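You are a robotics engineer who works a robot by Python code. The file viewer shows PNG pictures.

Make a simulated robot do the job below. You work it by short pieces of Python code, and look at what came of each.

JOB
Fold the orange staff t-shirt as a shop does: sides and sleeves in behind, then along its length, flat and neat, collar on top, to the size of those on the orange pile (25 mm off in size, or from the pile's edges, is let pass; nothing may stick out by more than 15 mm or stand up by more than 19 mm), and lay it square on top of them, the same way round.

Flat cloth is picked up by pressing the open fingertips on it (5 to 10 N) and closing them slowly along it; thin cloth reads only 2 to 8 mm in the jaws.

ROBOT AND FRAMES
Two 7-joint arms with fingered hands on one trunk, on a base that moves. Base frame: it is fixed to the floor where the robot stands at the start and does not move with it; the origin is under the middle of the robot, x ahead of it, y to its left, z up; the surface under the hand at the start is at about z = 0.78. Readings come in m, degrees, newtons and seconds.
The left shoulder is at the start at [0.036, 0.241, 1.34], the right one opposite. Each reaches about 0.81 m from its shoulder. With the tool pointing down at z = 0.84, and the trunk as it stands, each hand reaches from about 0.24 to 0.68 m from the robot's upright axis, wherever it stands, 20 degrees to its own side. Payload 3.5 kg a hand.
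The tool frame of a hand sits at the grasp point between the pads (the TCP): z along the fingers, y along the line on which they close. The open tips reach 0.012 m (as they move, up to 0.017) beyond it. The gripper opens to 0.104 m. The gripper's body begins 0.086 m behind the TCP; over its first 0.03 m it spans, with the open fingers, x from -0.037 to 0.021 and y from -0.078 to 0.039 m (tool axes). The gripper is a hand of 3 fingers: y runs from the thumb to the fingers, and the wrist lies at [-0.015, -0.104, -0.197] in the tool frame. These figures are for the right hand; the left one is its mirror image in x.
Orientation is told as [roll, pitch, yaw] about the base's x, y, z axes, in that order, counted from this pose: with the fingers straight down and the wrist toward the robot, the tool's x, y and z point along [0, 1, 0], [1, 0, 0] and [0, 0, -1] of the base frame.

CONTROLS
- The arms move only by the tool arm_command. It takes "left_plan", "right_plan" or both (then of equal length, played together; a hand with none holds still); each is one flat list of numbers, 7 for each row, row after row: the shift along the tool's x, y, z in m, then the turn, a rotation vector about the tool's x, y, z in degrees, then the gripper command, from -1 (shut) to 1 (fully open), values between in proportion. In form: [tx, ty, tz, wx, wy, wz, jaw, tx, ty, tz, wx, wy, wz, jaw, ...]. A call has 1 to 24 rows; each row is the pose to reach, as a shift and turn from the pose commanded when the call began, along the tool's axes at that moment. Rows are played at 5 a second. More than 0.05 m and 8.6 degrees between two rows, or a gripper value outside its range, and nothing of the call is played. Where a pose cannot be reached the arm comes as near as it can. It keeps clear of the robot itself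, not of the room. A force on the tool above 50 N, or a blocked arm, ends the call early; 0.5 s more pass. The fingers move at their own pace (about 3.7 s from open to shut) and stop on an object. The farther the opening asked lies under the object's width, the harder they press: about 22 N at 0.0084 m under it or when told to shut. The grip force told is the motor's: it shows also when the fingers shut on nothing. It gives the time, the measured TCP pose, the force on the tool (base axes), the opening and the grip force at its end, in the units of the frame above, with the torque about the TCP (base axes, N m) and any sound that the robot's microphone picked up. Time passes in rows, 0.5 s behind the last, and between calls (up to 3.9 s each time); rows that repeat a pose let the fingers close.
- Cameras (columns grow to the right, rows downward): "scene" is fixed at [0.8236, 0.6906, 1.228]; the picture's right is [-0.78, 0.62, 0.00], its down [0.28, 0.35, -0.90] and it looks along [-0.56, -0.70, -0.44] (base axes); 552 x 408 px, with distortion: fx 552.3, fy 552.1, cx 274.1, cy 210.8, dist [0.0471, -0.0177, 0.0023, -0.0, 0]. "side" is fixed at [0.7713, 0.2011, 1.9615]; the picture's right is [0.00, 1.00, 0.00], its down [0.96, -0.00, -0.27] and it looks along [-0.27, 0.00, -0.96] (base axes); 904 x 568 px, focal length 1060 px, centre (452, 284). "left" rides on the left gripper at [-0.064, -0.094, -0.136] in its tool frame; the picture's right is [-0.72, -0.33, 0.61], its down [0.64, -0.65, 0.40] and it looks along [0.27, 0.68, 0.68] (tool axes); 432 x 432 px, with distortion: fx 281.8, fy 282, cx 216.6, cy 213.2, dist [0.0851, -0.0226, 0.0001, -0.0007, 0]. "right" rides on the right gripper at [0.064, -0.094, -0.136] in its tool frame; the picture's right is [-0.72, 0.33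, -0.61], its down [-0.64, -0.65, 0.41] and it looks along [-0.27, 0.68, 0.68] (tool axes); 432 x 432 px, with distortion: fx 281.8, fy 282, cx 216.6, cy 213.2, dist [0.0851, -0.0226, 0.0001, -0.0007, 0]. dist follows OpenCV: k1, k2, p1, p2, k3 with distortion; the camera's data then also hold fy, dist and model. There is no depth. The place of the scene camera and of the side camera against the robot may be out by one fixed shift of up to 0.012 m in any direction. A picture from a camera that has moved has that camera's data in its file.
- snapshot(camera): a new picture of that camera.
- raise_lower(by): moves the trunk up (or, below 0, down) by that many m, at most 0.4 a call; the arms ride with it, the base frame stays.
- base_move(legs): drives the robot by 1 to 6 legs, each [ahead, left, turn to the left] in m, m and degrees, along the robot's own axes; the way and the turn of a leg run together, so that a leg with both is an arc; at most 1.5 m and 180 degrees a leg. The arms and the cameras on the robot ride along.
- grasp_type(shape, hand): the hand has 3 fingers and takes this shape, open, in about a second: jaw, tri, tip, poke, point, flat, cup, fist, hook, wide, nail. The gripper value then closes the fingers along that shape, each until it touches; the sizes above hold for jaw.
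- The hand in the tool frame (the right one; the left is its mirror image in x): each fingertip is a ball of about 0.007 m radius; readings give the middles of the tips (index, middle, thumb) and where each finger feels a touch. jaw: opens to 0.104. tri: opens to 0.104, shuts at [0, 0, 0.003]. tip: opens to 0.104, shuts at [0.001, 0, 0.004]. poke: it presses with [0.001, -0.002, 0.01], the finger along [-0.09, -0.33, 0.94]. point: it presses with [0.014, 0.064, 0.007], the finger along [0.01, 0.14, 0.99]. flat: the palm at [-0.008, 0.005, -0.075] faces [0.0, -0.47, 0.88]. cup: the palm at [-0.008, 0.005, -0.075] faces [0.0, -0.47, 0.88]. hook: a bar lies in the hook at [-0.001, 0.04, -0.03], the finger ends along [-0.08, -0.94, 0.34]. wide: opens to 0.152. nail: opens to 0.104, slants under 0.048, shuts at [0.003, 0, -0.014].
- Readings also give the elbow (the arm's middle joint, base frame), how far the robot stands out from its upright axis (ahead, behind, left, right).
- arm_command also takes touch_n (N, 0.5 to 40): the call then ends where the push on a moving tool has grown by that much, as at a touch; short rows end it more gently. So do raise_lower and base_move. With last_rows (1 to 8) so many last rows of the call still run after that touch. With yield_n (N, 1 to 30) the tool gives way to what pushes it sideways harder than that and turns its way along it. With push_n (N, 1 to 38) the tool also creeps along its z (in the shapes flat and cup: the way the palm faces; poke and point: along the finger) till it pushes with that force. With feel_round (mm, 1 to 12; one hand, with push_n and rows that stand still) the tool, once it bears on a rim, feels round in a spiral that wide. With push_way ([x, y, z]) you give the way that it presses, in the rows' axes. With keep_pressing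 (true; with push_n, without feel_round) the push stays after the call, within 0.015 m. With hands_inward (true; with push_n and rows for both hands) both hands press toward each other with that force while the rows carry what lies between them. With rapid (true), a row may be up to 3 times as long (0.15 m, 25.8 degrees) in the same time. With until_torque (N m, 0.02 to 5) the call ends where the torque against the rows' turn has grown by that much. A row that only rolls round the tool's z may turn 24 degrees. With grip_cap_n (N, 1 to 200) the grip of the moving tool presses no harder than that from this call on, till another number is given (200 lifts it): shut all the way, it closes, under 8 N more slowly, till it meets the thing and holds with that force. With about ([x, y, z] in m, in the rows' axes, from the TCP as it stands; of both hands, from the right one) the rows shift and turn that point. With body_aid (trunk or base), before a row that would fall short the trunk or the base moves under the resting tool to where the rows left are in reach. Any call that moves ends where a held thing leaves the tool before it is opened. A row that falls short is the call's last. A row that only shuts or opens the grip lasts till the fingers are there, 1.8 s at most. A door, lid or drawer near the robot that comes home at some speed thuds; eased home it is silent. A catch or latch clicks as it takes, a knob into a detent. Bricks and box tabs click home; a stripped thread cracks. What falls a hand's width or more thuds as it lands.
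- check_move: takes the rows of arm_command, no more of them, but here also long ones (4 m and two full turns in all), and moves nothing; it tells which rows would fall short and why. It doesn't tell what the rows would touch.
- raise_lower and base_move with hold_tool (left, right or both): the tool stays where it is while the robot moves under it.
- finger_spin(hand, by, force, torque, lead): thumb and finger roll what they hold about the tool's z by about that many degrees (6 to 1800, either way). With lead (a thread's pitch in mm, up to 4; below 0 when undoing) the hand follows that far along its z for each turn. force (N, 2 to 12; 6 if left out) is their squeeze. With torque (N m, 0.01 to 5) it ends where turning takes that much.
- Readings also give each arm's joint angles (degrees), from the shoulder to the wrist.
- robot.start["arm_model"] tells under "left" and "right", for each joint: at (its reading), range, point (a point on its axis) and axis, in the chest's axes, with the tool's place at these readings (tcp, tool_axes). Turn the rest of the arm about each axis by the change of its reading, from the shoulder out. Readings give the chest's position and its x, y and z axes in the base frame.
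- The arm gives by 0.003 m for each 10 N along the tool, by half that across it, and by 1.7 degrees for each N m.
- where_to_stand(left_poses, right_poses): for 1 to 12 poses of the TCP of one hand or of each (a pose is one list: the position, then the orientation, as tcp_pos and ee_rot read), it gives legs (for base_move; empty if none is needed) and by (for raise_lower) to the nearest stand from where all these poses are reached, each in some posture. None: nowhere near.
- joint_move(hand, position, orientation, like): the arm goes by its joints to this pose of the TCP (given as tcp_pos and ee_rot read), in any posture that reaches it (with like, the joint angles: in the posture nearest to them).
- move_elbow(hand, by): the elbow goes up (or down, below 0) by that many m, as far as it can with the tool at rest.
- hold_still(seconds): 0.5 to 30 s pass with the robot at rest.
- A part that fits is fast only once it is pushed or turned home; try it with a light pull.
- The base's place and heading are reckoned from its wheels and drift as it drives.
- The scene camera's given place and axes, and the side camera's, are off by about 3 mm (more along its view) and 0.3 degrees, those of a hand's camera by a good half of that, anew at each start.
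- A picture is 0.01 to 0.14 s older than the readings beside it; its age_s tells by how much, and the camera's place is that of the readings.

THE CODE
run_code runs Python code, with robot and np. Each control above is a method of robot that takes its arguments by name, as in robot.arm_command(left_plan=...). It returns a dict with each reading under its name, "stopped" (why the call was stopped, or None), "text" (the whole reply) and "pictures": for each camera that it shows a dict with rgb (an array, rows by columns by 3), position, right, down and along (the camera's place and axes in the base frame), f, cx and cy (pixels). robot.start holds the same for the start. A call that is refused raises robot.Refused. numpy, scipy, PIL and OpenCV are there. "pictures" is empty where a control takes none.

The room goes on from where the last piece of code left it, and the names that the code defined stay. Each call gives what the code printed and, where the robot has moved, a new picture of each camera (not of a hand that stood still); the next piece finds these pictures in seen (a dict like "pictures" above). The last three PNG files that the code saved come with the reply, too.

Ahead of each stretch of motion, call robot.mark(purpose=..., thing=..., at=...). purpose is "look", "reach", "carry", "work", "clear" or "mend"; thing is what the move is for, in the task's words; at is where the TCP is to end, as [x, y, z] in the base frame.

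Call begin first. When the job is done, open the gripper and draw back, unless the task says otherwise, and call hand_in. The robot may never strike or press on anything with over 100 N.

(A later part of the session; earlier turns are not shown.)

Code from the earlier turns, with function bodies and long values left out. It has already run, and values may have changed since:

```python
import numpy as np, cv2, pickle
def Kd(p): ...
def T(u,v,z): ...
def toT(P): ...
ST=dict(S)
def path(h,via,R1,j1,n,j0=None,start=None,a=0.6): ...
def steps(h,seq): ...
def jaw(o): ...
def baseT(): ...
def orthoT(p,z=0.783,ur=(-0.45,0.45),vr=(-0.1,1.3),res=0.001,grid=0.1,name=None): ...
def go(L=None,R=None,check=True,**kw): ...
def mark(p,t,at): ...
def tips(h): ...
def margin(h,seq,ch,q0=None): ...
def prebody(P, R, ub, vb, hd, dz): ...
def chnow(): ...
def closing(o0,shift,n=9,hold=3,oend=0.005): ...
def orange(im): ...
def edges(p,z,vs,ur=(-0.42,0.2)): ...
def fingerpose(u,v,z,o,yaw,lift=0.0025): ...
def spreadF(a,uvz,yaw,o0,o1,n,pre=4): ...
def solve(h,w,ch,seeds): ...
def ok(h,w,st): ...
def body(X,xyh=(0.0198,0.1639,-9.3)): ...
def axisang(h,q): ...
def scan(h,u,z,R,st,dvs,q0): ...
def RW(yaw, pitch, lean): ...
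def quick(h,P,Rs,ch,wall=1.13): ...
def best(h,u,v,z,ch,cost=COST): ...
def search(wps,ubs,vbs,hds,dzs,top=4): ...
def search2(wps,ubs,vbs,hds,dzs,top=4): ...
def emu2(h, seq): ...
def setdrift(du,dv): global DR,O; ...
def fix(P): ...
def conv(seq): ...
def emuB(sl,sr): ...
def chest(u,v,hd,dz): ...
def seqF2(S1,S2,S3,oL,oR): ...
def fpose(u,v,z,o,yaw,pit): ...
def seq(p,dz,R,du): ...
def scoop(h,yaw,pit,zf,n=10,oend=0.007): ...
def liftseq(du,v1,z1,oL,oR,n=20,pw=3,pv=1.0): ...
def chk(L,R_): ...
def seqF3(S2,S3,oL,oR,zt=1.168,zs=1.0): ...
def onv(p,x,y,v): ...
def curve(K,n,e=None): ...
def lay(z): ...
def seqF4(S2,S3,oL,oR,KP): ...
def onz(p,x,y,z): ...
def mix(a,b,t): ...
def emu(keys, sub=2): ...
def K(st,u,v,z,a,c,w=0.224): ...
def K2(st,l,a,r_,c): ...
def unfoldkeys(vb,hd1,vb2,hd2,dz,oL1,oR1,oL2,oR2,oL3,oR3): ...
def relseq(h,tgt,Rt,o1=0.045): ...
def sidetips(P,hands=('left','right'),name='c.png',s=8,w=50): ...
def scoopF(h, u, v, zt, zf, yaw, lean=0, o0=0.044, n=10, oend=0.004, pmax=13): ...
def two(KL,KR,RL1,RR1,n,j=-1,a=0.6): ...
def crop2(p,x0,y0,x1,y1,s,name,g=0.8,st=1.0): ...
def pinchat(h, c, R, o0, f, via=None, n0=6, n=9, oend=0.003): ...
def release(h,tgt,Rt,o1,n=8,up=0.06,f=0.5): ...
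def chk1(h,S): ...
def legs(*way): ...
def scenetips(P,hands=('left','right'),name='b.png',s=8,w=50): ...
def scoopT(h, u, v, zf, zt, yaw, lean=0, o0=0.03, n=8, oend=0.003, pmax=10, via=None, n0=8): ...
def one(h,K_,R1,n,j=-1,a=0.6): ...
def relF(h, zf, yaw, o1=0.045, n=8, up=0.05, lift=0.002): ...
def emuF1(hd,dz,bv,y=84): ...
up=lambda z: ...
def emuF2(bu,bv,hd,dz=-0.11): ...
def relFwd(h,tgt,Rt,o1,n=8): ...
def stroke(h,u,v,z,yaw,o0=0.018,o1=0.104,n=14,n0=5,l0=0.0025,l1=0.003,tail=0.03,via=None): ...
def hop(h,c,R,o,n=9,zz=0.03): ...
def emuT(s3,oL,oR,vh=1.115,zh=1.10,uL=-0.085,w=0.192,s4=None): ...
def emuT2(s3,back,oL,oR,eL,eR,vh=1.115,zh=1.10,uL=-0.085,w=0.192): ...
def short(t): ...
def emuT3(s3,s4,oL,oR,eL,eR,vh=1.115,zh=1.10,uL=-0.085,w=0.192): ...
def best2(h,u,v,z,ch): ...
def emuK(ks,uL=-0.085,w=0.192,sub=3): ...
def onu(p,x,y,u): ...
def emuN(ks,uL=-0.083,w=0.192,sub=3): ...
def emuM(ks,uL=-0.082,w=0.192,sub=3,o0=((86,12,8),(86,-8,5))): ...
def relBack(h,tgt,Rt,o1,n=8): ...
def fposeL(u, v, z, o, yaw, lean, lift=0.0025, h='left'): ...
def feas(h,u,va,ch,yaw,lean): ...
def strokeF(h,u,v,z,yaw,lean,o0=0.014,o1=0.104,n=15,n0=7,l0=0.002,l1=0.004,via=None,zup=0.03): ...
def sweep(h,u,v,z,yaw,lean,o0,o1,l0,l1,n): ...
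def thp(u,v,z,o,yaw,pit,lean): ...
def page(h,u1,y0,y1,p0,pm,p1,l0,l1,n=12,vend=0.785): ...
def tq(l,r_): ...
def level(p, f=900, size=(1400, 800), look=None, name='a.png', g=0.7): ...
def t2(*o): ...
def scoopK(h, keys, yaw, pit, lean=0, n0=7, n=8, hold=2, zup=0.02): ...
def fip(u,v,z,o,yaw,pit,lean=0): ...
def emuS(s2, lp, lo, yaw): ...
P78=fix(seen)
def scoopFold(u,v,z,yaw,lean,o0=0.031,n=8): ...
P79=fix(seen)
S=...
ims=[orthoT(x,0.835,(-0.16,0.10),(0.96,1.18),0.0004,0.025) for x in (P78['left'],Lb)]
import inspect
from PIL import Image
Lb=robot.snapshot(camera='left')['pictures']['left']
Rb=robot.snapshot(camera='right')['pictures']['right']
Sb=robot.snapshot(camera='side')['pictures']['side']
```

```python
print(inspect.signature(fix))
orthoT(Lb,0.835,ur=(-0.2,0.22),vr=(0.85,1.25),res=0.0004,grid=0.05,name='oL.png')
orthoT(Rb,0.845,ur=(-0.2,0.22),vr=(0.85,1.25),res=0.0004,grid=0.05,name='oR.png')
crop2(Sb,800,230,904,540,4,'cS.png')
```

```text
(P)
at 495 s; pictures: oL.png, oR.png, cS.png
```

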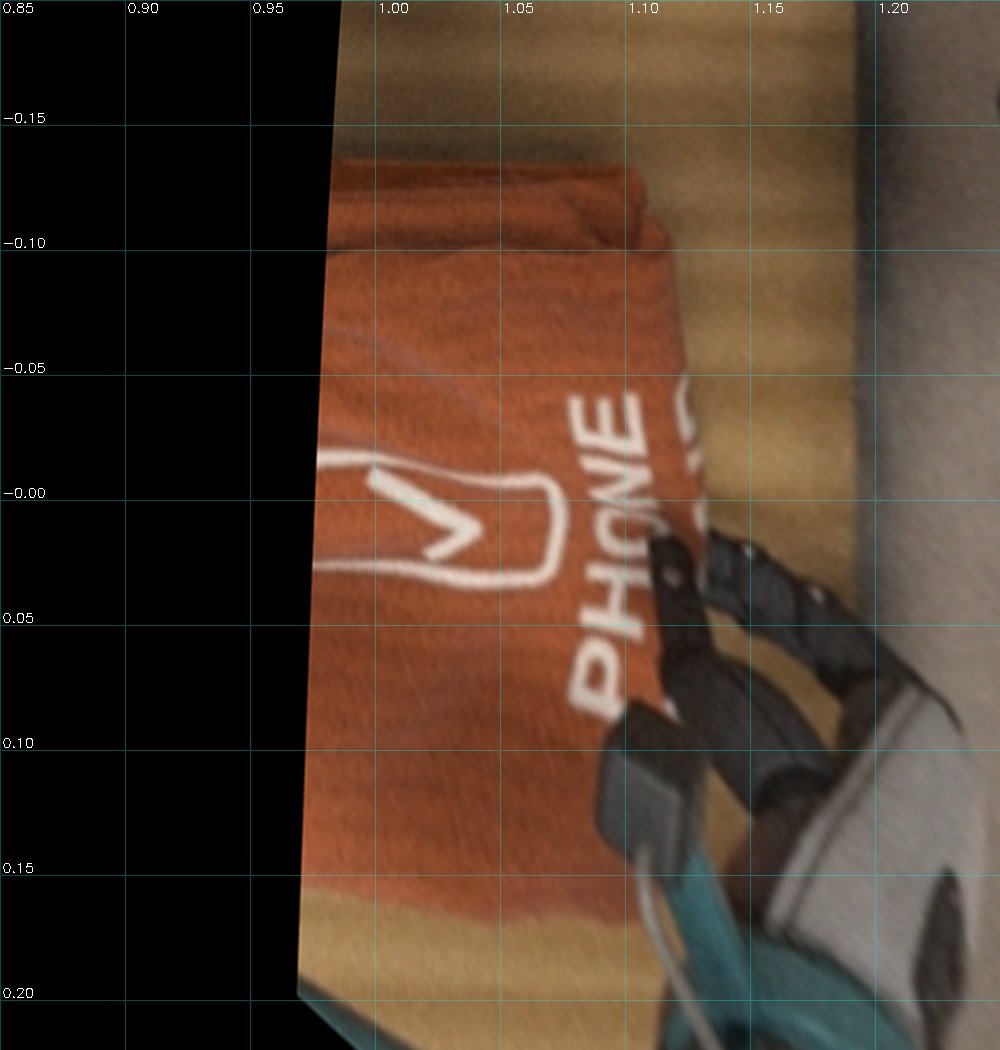

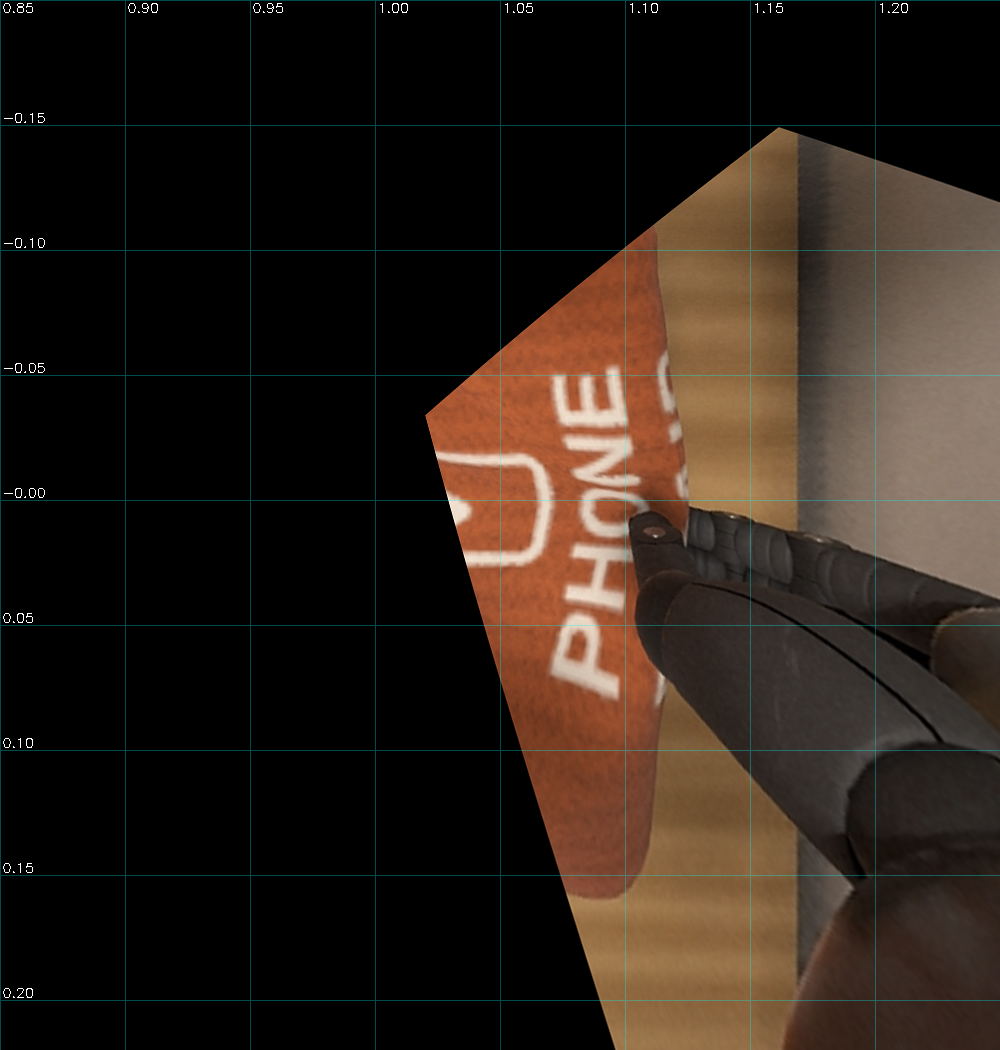

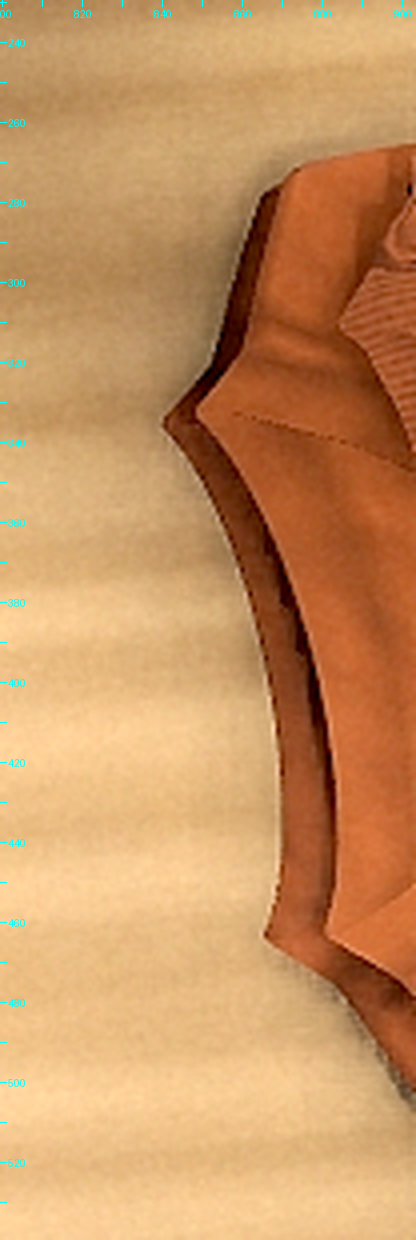

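```python
np.set_printoptions(precision=3,suppress=True)
x=thp(0.013,1.11,0.85,0.006,87,8,6)
print(type(x),[type(a) for a in x]); print(toT(x[0]),x[2])
print([toT(t) for t in tips('right')])
print(toT(Lb['position']),toT(Rb['position']))
import dis
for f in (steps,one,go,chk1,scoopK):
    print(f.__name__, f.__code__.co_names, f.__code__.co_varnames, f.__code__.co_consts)
```

```text
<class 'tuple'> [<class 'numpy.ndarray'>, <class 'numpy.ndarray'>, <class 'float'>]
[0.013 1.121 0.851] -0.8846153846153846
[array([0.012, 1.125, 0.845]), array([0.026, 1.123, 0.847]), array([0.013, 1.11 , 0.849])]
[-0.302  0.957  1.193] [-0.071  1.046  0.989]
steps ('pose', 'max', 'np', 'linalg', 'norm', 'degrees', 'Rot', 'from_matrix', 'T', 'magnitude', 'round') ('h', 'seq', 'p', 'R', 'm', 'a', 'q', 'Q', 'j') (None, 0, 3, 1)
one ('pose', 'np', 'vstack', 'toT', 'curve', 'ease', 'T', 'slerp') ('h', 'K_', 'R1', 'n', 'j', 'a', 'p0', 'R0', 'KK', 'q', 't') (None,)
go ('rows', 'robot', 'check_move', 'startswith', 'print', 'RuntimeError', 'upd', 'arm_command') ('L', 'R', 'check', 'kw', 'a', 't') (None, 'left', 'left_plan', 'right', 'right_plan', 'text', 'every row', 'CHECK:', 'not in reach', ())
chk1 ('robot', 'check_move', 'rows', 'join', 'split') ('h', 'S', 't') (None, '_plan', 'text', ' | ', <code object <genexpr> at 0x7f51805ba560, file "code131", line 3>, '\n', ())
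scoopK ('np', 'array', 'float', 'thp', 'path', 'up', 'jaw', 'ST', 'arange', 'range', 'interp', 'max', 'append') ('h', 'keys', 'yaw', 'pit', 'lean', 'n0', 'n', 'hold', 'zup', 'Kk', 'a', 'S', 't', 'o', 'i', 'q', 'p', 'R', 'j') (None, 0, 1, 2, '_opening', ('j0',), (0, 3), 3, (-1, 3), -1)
at 495 s; pictures: none, as the robot has not moved
```

```python
S=one('right',[(0.013,1.127,0.848),(0.013,1.135,0.840)],RW(87,4,6),5)
print(steps('right',S)); print(chk1('right',S))
mark('work','fold of the orange t-shirt, drawn to the end of the pile',T(0.013,1.135,0.840))
r=go(R=S)
print(r['stopped'],toT(ST['right_tcp_pos']),ST['right_force'],ST['right_opening'],toT(ST['left_elbow']))
Lc=robot.snapshot(camera='left')['pictures']['left']
orthoT(Lc,0.835,ur=(-0.2,0.22),vr=(0.85,1.25),res=0.0004,grid=0.05,name='oL.png')
```

```text
(np.float64(0.005), np.float64(1.2))
every row is in reach
t 495.9 stopped None
  left T [-0.269  1.066  1.058] rot [0.1, -0.3, 45.7] F [-0.1, 0.0, -0.1] open 0.0409 gf 0.0
  right T [0.013 1.134 0.84 ] rot [-5.8, 3.5, 93.8] F [0.3, -0.9, -0.2] open 0.0056 gf 22.1
None [0.013 1.134 0.84 ] [0.3, -0.9, -0.2] 0.0056 [-0.541  1.15   1.092]
at 497 s; pictures: scene, right, side, oL.png
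```

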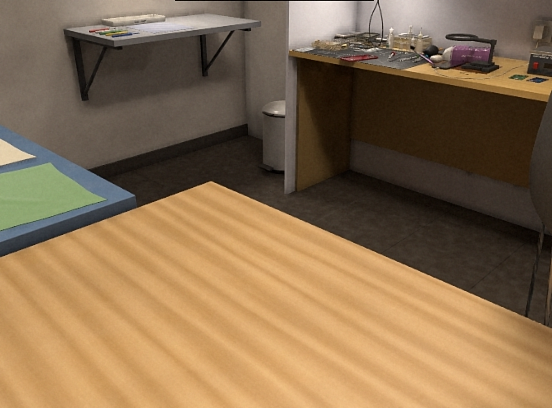

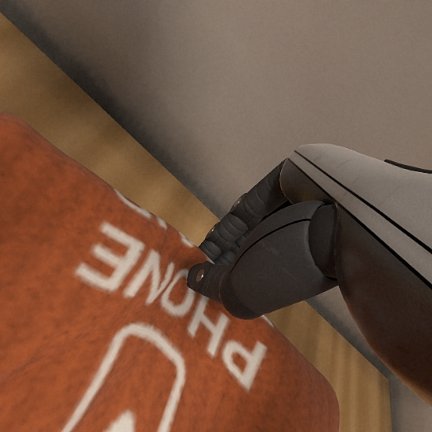

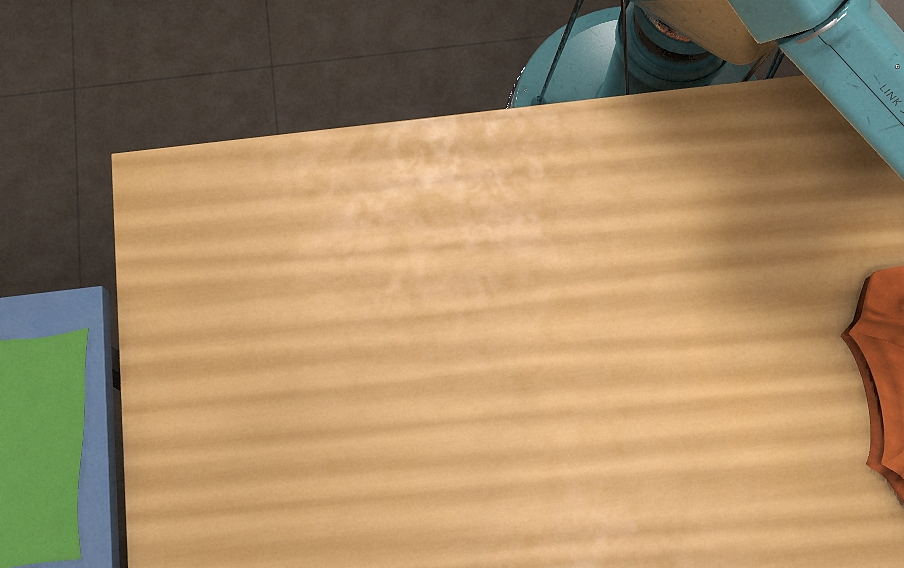

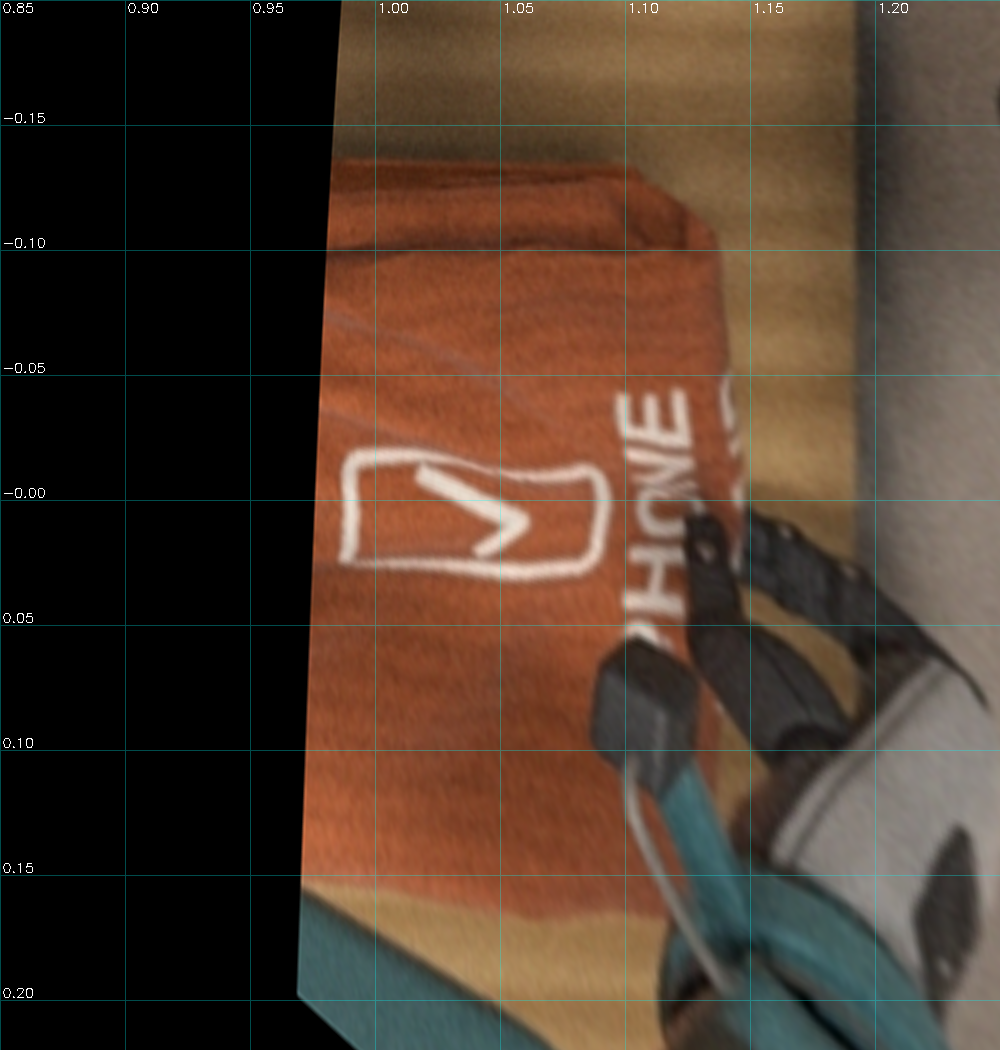

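```python
P81=fix(seen)
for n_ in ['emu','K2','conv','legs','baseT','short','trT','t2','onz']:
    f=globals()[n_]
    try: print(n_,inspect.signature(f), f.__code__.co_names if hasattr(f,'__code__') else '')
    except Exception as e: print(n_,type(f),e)
print(baseT())
print([toT(t) for t in tips('right')])
```

```text
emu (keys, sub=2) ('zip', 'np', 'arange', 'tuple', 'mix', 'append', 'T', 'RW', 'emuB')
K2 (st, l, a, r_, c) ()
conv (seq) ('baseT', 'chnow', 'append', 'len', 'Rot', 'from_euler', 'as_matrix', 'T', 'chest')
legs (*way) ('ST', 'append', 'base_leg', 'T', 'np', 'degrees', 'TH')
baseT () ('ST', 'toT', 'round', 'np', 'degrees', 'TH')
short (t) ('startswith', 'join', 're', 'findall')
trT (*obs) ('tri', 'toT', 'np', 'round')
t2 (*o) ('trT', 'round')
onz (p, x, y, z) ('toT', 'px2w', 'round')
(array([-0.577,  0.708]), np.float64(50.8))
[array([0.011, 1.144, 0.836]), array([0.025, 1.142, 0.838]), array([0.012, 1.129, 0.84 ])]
at 497 s; pictures: none, as the robot has not moved
```

```python
import dis
dis.dis(K2)
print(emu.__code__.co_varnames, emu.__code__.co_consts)
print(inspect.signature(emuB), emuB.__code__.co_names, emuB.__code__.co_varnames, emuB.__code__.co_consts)
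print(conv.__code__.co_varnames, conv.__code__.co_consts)
dis.dis(emu)
```

```text
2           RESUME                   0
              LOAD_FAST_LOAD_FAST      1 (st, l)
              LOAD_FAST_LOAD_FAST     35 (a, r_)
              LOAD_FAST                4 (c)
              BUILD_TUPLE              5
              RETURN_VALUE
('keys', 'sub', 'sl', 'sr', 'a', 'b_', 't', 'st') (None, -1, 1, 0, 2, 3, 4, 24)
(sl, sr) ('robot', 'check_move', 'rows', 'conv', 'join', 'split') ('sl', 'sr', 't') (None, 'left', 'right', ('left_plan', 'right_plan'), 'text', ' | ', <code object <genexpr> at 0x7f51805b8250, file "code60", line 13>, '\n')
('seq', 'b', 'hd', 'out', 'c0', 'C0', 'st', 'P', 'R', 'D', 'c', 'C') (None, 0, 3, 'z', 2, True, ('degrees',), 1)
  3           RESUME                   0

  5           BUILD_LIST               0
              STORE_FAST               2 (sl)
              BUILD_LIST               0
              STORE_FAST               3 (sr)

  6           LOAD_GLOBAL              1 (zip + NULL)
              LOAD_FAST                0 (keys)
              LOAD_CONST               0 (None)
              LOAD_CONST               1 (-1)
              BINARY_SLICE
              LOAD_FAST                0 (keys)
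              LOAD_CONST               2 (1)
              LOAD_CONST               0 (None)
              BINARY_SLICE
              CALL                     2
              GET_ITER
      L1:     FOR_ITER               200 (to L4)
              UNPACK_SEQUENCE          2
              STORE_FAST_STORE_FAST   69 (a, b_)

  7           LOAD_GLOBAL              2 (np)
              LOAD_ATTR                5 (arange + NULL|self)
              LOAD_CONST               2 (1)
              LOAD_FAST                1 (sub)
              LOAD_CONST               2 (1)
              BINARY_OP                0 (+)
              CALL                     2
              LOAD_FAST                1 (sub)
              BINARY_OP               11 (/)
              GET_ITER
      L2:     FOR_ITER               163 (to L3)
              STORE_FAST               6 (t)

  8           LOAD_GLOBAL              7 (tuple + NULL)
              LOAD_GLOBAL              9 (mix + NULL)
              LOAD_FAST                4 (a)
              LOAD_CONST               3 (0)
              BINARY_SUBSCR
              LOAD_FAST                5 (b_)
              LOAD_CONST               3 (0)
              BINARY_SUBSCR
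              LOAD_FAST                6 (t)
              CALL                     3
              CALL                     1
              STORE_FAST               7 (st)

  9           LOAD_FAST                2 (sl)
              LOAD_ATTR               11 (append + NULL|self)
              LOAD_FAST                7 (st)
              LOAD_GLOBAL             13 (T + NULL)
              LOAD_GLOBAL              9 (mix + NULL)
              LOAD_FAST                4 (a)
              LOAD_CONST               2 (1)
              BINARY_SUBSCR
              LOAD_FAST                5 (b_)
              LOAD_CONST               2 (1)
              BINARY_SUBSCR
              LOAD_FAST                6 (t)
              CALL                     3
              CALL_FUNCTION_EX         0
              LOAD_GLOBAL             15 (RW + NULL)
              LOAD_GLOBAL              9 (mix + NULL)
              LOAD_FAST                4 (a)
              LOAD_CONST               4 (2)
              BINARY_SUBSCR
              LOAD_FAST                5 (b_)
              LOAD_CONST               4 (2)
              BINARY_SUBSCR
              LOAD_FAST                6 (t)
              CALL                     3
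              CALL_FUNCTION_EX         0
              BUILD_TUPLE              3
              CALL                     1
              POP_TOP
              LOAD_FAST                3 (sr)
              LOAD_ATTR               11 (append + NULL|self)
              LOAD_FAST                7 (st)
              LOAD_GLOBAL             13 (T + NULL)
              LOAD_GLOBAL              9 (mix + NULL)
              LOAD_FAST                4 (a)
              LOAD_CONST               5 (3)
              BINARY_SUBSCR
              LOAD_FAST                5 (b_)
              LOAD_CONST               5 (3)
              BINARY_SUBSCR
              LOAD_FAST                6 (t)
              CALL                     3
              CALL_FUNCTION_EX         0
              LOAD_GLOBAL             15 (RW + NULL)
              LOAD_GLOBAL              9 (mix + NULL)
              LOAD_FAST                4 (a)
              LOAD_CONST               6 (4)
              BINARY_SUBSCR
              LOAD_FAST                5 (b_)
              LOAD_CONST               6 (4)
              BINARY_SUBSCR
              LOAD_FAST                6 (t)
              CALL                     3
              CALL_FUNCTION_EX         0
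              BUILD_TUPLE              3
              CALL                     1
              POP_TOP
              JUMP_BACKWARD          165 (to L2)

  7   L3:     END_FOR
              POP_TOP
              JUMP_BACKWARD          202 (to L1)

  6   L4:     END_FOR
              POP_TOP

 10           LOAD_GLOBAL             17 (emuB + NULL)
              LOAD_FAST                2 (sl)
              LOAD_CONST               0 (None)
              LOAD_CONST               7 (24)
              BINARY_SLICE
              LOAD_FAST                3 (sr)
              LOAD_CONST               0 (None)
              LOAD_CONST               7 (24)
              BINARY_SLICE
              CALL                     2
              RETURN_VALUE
at 497 s; pictures: none, as the robot has not moved
```

```python
st0=(-0.577,0.708,50.8,-0.17)
k0=K2(st0,(-0.269,1.066,1.058),(39,0,0),(0.013,1.134,0.84),(87,4,6))
k1=K2(st0,(-0.269,1.066,1.058),(39,0,0),(0.0,1.12,0.95),(87,-10,3))
def test(st,yl=76,yr=92):
    # hands ride with the base
    d=np.radians(st[2]-st0[2]); c,s=np.cos(d),np.sin(d)
    def ride(p):
        q=np.array(p[:2])-np.array(st0[:2]); return (st[0]+c*q[0]-s*q[1],st[1]+s*q[0]+c*q[1],p[2])
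    dd=st[2]-st0[2]
    k2=K2(st,ride(k1[1]),(39+dd,0,0),ride(k1[3]),(87+dd,-10,3))
    k3=K2(st,(-0.08,0.80,0.90),(yl,-35,0),(0.088,0.80,0.90),(yr,-35,0))
    k4=K2(st,(-0.075,0.82,0.84),(yl,-35,0),(0.088,0.82,0.84),(yr,-35,0))
    k5=K2(st,(-0.078,0.80,0.865),(yl,-35,0),(0.09,0.80,0.865),(yr,-35,0))
    k6=K2(st,(-0.078,0.772,0.845),(yl,-35,0),(0.09,0.772,0.845),(yr,-35,0))
    k7=K2(st,(-0.078,0.755,0.84),(yl,-15,0),(0.09,0.755,0.84),(yr,-15,0))
    k8=K2(st,(-0.09,0.74,0.95),(yl,-15,0),(0.09,0.74,0.95),(yr,-15,0))
    print(st,np.round(k2[1],3),np.round(k2[3],3),emu([k0,k1,k2,k3,k4,k5,k6,k7,k8],sub=3))
for st in [(-0.572,0.52,33,-0.17),(-0.572,0.56,35,-0.17),(-0.572,0.60,38,-0.17),(-0.572,0.48,33,-0.17),(-0.577,0.708,50.8,-0.17)]:
    test(st)
```

```text
(-0.572, 0.52, 33, -0.17) [-0.169  0.767  1.058] [0.103 0.736 0.95 ] left hand would fall short: row 14, 15, 16, 17, 18, 19, 20, 21 (row 14: joint 2 at its end (1 is at the shoulder); short by 0.011 m and 0.0 degrees; another posture of the arm reaches the last pose; w | right hand would fall short: row 11, 12, 13, 14 (row 11: the arm is stretched; short by 0.008 m and 0.0 degrees; another posture of the arm reaches the last pose; with body_aid the robot looks for a p
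(-0.572, 0.56, 35, -0.17) [-0.178  0.821  1.058] [0.095 0.799 0.95 ] left hand would fall short: row 9, 10, 11, 12, 13, 14, 15, 16, 17, 18, 19, 20, 21, 22, 23, 24 (row 9: joint 2, 6 at its end (1 is at the shoulder); short by 0.021 m and 7.0 degrees; no clear posture r
(-0.572, 0.6, 38, -0.17) [-0.192  0.881  1.058] [0.082 0.874 0.95 ] left hand would fall short: row 9, 10, 11, 12, 13, 14, 15, 16, 17, 18, 19, 20, 21, 22, 23, 24 (row 9: joint 2, 6 at its end (1 is at the shoulder); short by 0.049 m and 14.0 degrees; no clear posture 
(-0.572, 0.48, 33, -0.17) [-0.169  0.727  1.058] [0.103 0.696 0.95 ] right hand would fall short: row 9, 10, 11, 12, 13, 14, 15, 16, 17, 18, 19, 20, 21 (row 9: the arm is stretched; short by 0.003 m and 1.0 degrees; another posture of the arm reaches the last pose; wit
(-0.577, 0.708, 50.8, -0.17) [-0.269  1.066  1.058] [0.   1.12 0.95] left hand would fall short: row 8, 9, 10, 11, 12, 13, 14, 15, 16, 17, 18, 19, 20, 21, 22, 23, 24 (row 8: joint 2, 6 at its end (1 is at the shoulder); short by 0.058 m and 8.0 degrees; no clear postur
at 497 s; pictures: scene, side
```

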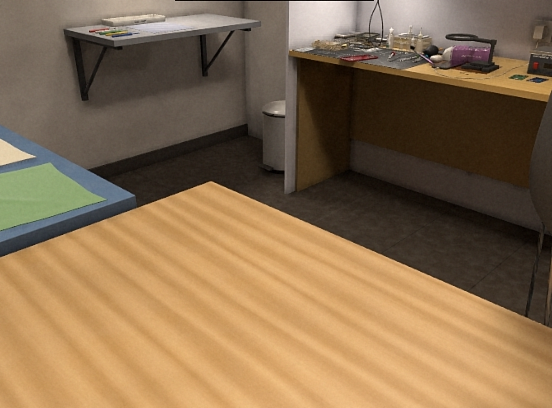

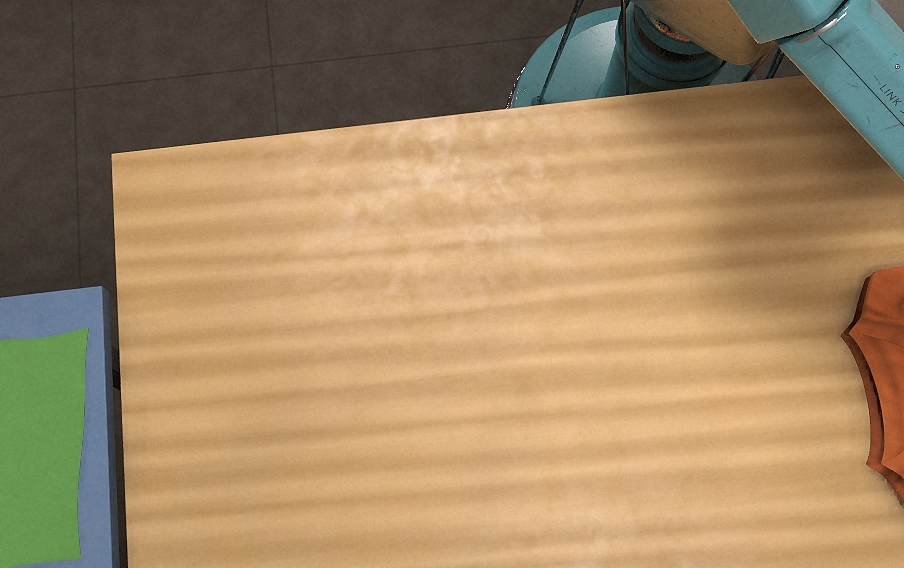

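```python
import re
def test(st,yl=76,yr=92,pl=-35,pr=-35,ll=0,lr=0,verbose=False):
    d=np.radians(st[2]-st0[2]); c,s=np.cos(d),np.sin(d)
    def ride(p):
        q=np.array(p[:2])-np.array(st0[:2]); return (st[0]+c*q[0]-s*q[1],st[1]+s*q[0]+c*q[1],p[2])
    dd=st[2]-st0[2]
    k2=K2(st,ride(k1[1]),(39+dd,0,0),ride(k1[3]),(87+dd,-10,3))
    k3=K2(st,(-0.09,0.79,0.90),(yl,pl,ll),(0.088,0.80,0.90),(yr,pr,lr))
    k4=K2(st,(-0.075,0.825,0.84),(yl,pl,ll),(0.088,0.825,0.84),(yr,pr,lr))
    k5=K2(st,(-0.078,0.80,0.865),(yl,pl,ll),(0.09,0.80,0.865),(yr,pr,lr))
    k6=K2(st,(-0.078,0.772,0.845),(yl,pl,ll),(0.09,0.772,0.845),(yr,pr,lr))
    k7=K2(st,(-0.083,0.755,0.84),(yl,-15,ll),(0.09,0.755,0.84),(yr,-15,lr))
    k8=K2(st,(-0.11,0.74,0.95),(yl,-15,ll),(0.09,0.74,0.95),(yr,-15,lr))
    t=emu([k0,k1,k2,k3,k4,k5,k6,k7,k8],sub=3)
    print(st,yl,yr,pl,pr,ll,lr,'::',t[:420] if verbose else re.sub(r'; (another|no clear|with body)[^|]*','',t))
for st in [(-0.572,0.54,33,-0.17),(-0.572,0.54,28,-0.17),(-0.572,0.56,28,-0.17),(-0.572,0.54,38,-0.17)]:
    for yl,yr in [(55,85),(62,80)]:
        test(st,yl,yr)
```

```text
(-0.572, 0.54, 33, -0.17) 55 85 -35 -35 0 0 :: every row is in reach
(-0.572, 0.54, 33, -0.17) 62 80 -35 -35 0 0 :: every row is in reach
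(-0.572, 0.54, 28, -0.17) 55 85 -35 -35 0 0 :: right hand would fall short: row 12 (row 12: the arm is stretched; short by 0.014 m and 0.0 degrees
(-0.572, 0.54, 28, -0.17) 62 80 -35 -35 0 0 :: every row is in reach
(-0.572, 0.56, 28, -0.17) 55 85 -35 -35 0 0 :: every row is in reach
(-0.572, 0.56, 28, -0.17) 62 80 -35 -35 0 0 :: every row is in reach
(-0.572, 0.54, 38, -0.17) 55 85 -35 -35 0 0 :: every row is in reach
(-0.572, 0.54, 38, -0.17) 62 80 -35 -35 0 0 :: left hand would fall short: row 17, 18, 19, 20, 21 (row 17: joint 2 at its end (1 is at the shoulder); short by 0.012 m and 0.0 degrees; the last pose is in reach with the trunk moved by -0.05 m; with
at 497 s; pictures: scene, side
```

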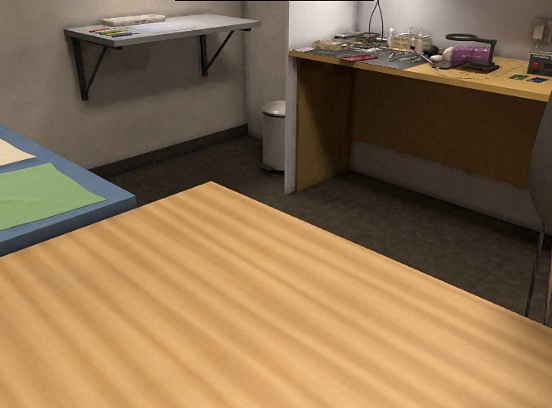

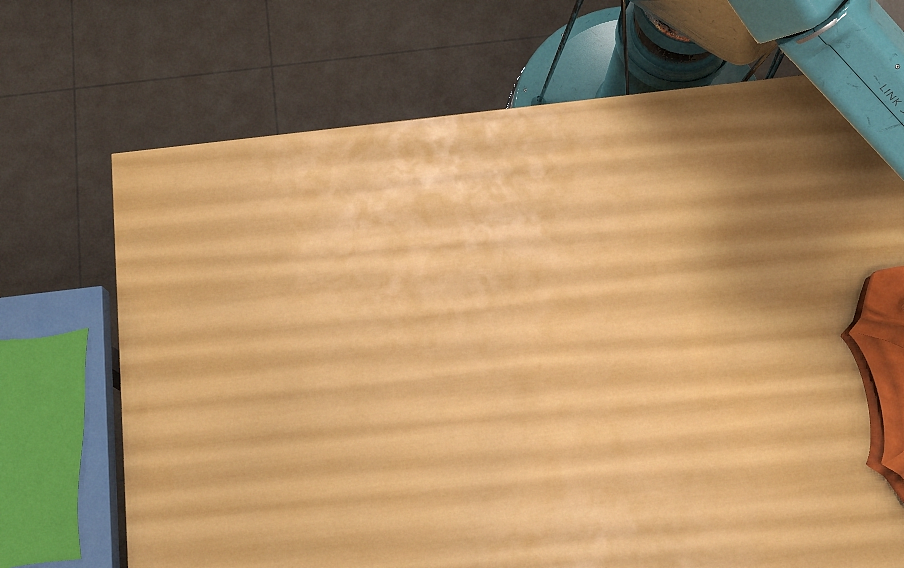

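```python
S=[thp(0.012,1.129,0.839,0.012,87,3,6),thp(0.012,1.130,0.840,0.019,87,2,6),thp(0.012,1.131,0.842,0.026,87,1,6),thp(0.012,1.132,0.847,0.030,87,0,6)]
S2=path('right',[T(0.011,1.147,0.875),T(0.0,1.12,0.95)],RW(85,-12,2),jaw(0.036),8,j0=S[-1][2],start=(S[-1][0],S[-1][1]))
S=S+S2
print([ (np.round(toT(s[0]),3).tolist()) for s in S])
print(steps('right',S)); print(chk1('right',S))
```

```text
[[0.013, 1.143, 0.841], [0.013, 1.147, 0.842], [0.013, 1.152, 0.844], [0.013, 1.154, 0.85], [0.013, 1.153, 0.854], [0.012, 1.151, 0.861], [0.011, 1.147, 0.872], [0.009, 1.142, 0.887], [0.006, 1.136, 0.905], [0.004, 1.129, 0.924], [0.002, 1.124, 0.939], [-0.0, 1.12, 0.95]]
(np.float64(0.02), np.float64(2.1))
every row is in reach
at 497 s; pictures: scene, side
```

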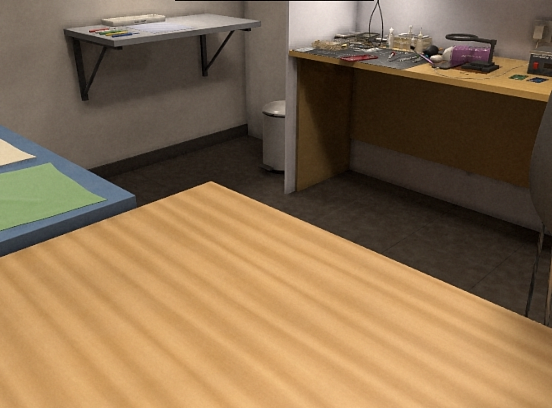

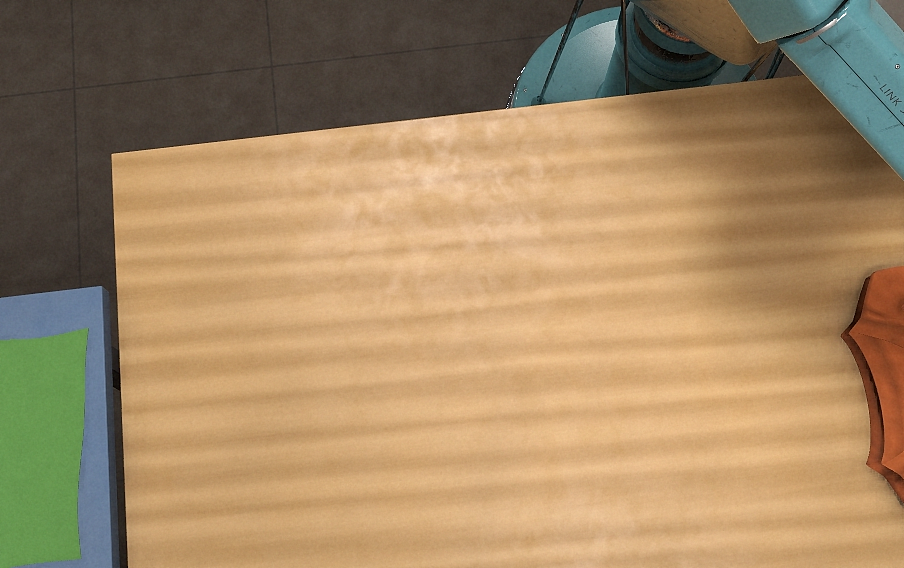

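```python
S=[thp(0.012,1.129,0.839,0.011,87,2,6),thp(0.012,1.130,0.840,0.017,87,0,6),thp(0.012,1.130,0.841,0.022,87,-2,6),thp(0.012,1.131,0.845,0.027,87,-3,6)]
S2=path('right',[T(0.012,1.148,0.875),T(0.0,1.12,0.95)],RW(83,-12,2),jaw(0.036),8,j0=S[-1][2],start=(S[-1][0],S[-1][1]))
S=S+S2
print(chk1('right',S))
mark('clear','fold of the orange t-shirt',T(0.0,1.12,0.95))
r=go(R=S)
print(r['stopped'],toT(ST['right_tcp_pos']),toT(ST['left_elbow']))
Lc=robot.snapshot(camera='left')['pictures']['left']
Rc=robot.snapshot(camera='right')['pictures']['right']
orthoT(Lc,0.835,ur=(-0.2,0.22),vr=(0.85,1.25),res=0.0004,grid=0.05,name='oL.png')
orthoT(Rc,0.838,ur=(-0.2,0.22),vr=(0.85,1.25),res=0.0004,grid=0.05,name='oR.png')
```

```text
every row is in reach
t 499.6 stopped None
  left T [-0.269  1.066  1.058] rot [0.1, -0.3, 45.7] F [-0.1, 0.0, -0.3] open 0.0409 gf 0.1
  right T [-0.001  1.12   0.951] rot [-2.5, -12.2, 90.5] F [-0.7, 0.1, 0.0] open 0.0347 gf 0.0
None [-0.001  1.12   0.951] [-0.541  1.151  1.092]
at 500 s; pictures: scene, right, side, oL.png, oR.png
```

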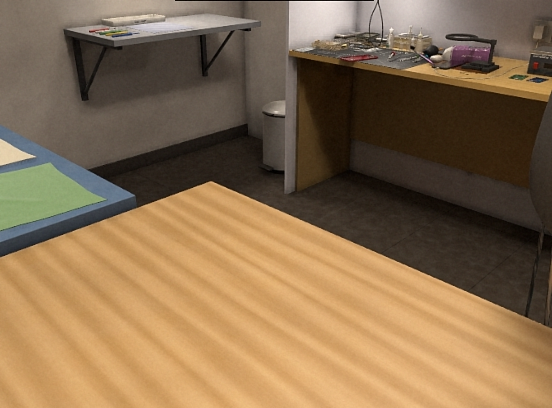

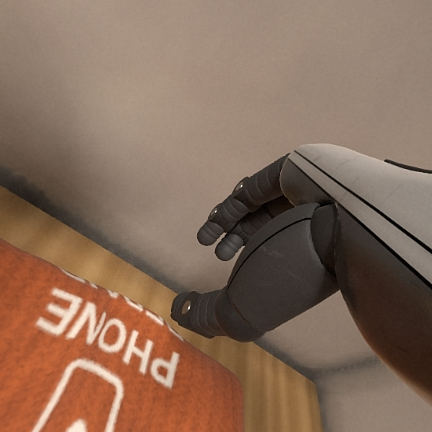

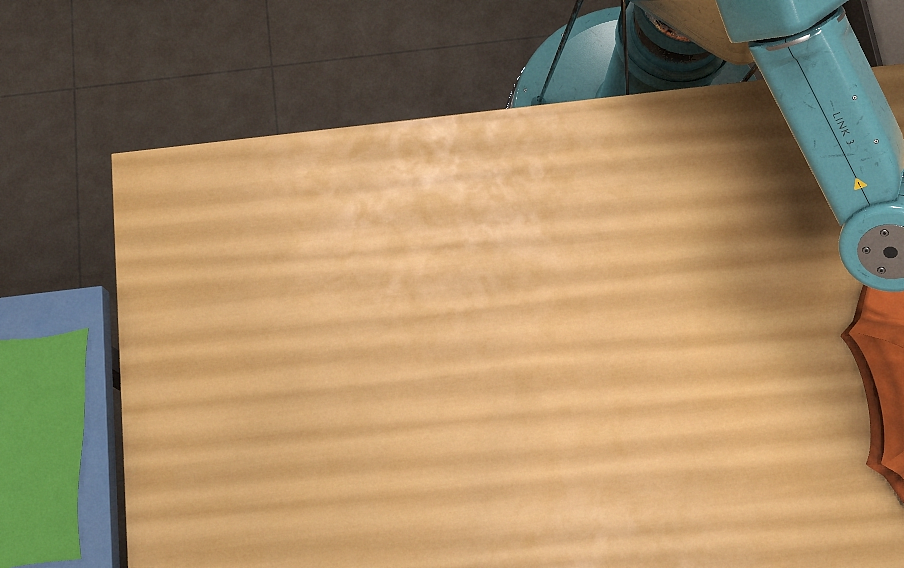

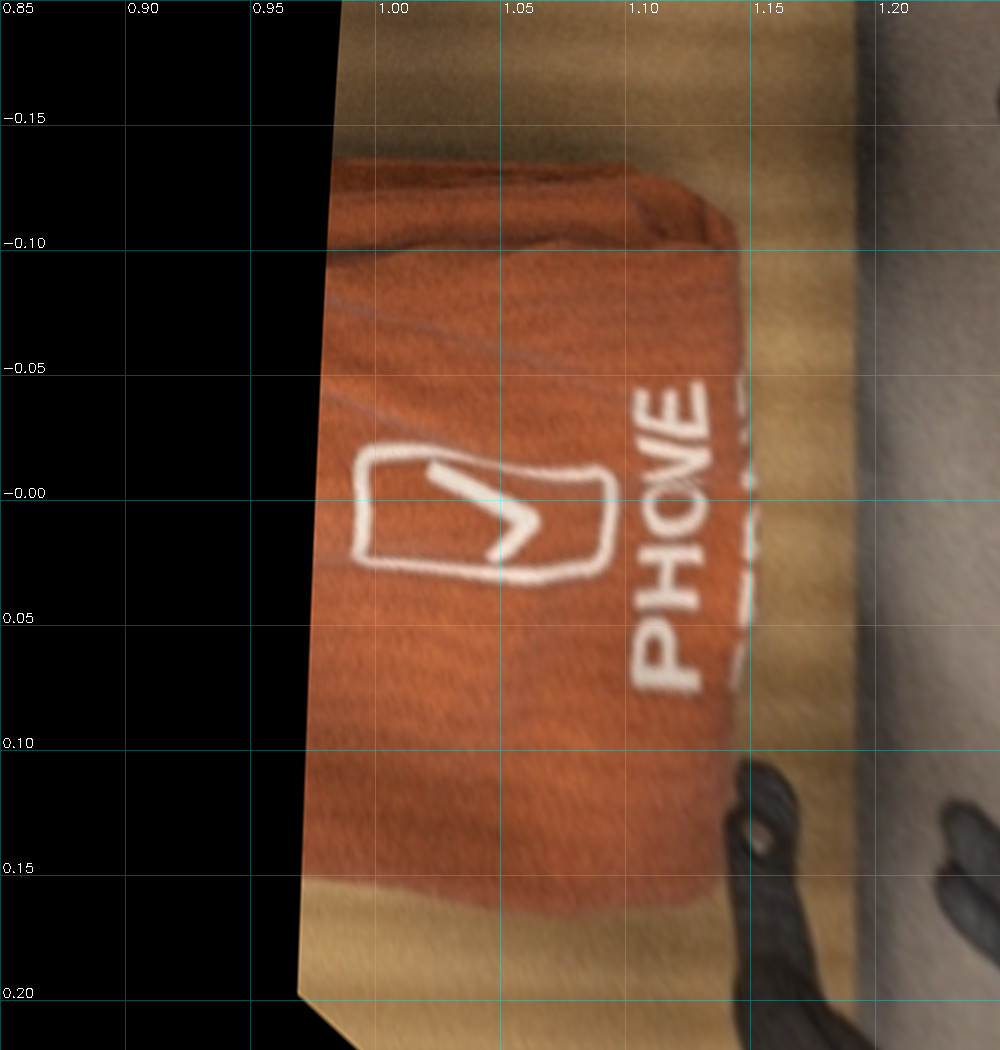

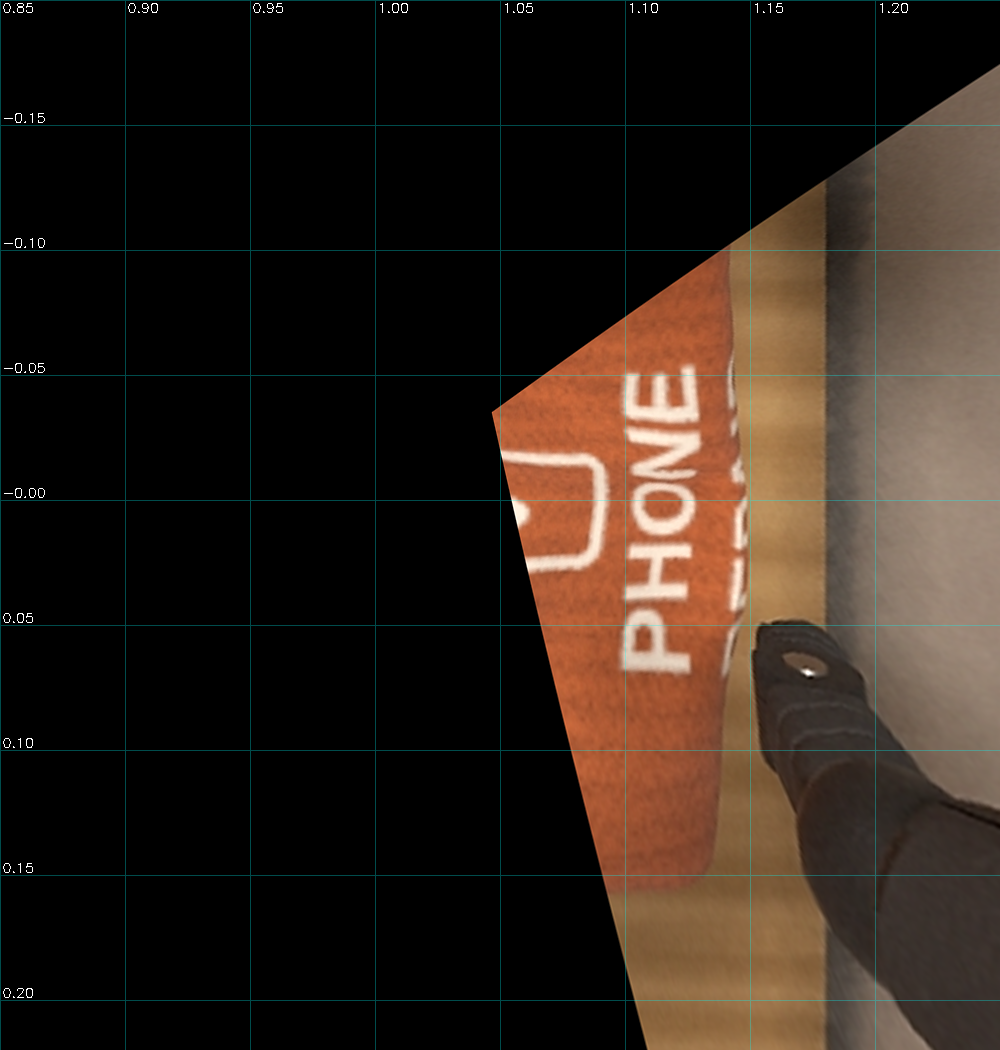

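```python
P82=fix(seen); P82['left']=Lc
k0=K2(st0,(-0.269,1.066,1.058),(39,0,0),(-0.001,1.12,0.951),(83.5,-12,2))
k1=k0
def test(st,yl=76,yr=92,pl=-35,pr=-35,ll=0,lr=0,verbose=False):
    d=np.radians(st[2]-st0[2]); c,s=np.cos(d),np.sin(d)
    def ride(p):
        q=np.array(p[:2])-np.array(st0[:2]); return (st[0]+c*q[0]-s*q[1],st[1]+s*q[0]+c*q[1],p[2])
    dd=st[2]-st0[2]
    k2=K2(st,ride(k1[1]),(39+dd,0,0),ride(k1[3]),(83.5+dd,-12,2))
    k3=K2(st,(-0.09,0.79,0.90),(yl,pl,ll),(0.088,0.80,0.90),(yr,pr,lr))
    k4=K2(st,(-0.075,0.83,0.84),(yl,pl,ll),(0.088,0.83,0.84),(yr,pr,lr))
    k5=K2(st,(-0.078,0.80,0.865),(yl,pl,ll),(0.09,0.80,0.865),(yr,pr,lr))
    k6=K2(st,(-0.078,0.772,0.845),(yl,pl,ll),(0.09,0.772,0.845),(yr,pr,lr))
    k7=K2(st,(-0.083,0.755,0.84),(yl,-15,ll),(0.09,0.755,0.84),(yr,-15,lr))
    k8=K2(st,(-0.11,0.74,0.95),(yl,-15,ll),(0.09,0.74,0.95),(yr,-15,lr))
    t=emu([k0,k2,k3,k4,k5,k6,k7,k8],sub=3)
    print(st,yl,yr,pl,pr,ll,lr,np.round(k2[1],3),np.round(k2[3],3),'::',t[:420] if verbose else re.sub(r'; (another|no clear|with body)[^|]*','',t))
for st in [(-0.578,0.55,31,-0.17),(-0.578,0.56,32,-0.17),(-0.578,0.57,30,-0.17),(-0.578,0.55,34,-0.17)]:
    for yl,yr in [(60,84),(66,84)]:
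        test(st,yl,yr)
print(legs((-0.576,0.555,32)))
```

```text
(-0.578, 0.55, 31, -0.17) 60 84 -35 -35 0 0 [-0.167  0.783  1.058] [0.104 0.743 0.951] :: every row is in reach
(-0.578, 0.55, 31, -0.17) 66 84 -35 -35 0 0 [-0.167  0.783  1.058] [0.104 0.743 0.951] :: left hand would fall short: row 15 (row 15: joint 2 at its end (1 is at the shoulder); short by 0.004 m and 0.0 degrees
(-0.578, 0.56, 32, -0.17) 60 84 -35 -35 0 0 [-0.171  0.8    1.058] [0.1   0.764 0.951] :: every row is in reach
(-0.578, 0.56, 32, -0.17) 66 84 -35 -35 0 0 [-0.171  0.8    1.058] [0.1   0.764 0.951] :: left hand would fall short: row 14, 15, 16, 17 (row 14: joint 2 at its end (1 is at the shoulder); short by 0.01 m and 0.0 degrees
(-0.578, 0.57, 30, -0.17) 60 84 -35 -35 0 0 [-0.163  0.795  1.058] [0.107 0.751 0.951] :: every row is in reach
(-0.578, 0.57, 30, -0.17) 66 84 -35 -35 0 0 [-0.163  0.795  1.058] [0.107 0.751 0.951] :: left hand would fall short: row 14, 15, 16 (row 14: joint 2 at its end (1 is at the shoulder); short by 0.005 m and 0.0 degrees
(-0.578, 0.55, 34, -0.17) 60 84 -35 -35 0 0 [-0.18   0.804  1.058] [0.092 0.778 0.951] :: every row is in reach
(-0.578, 0.55, 34, -0.17) 66 84 -35 -35 0 0 [-0.18   0.804  1.058] [0.092 0.778 0.951] :: left hand would fall short: row 13, 14, 15, 16, 17, 18 (row 13: joint 2 at its end (1 is at the shoulder); short by 0.006 m and 0.0 degrees
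[[-0.10095468340484343, -0.1158091751819139, -18.849999999999994]]
at 500 s; pictures: scene, side
```

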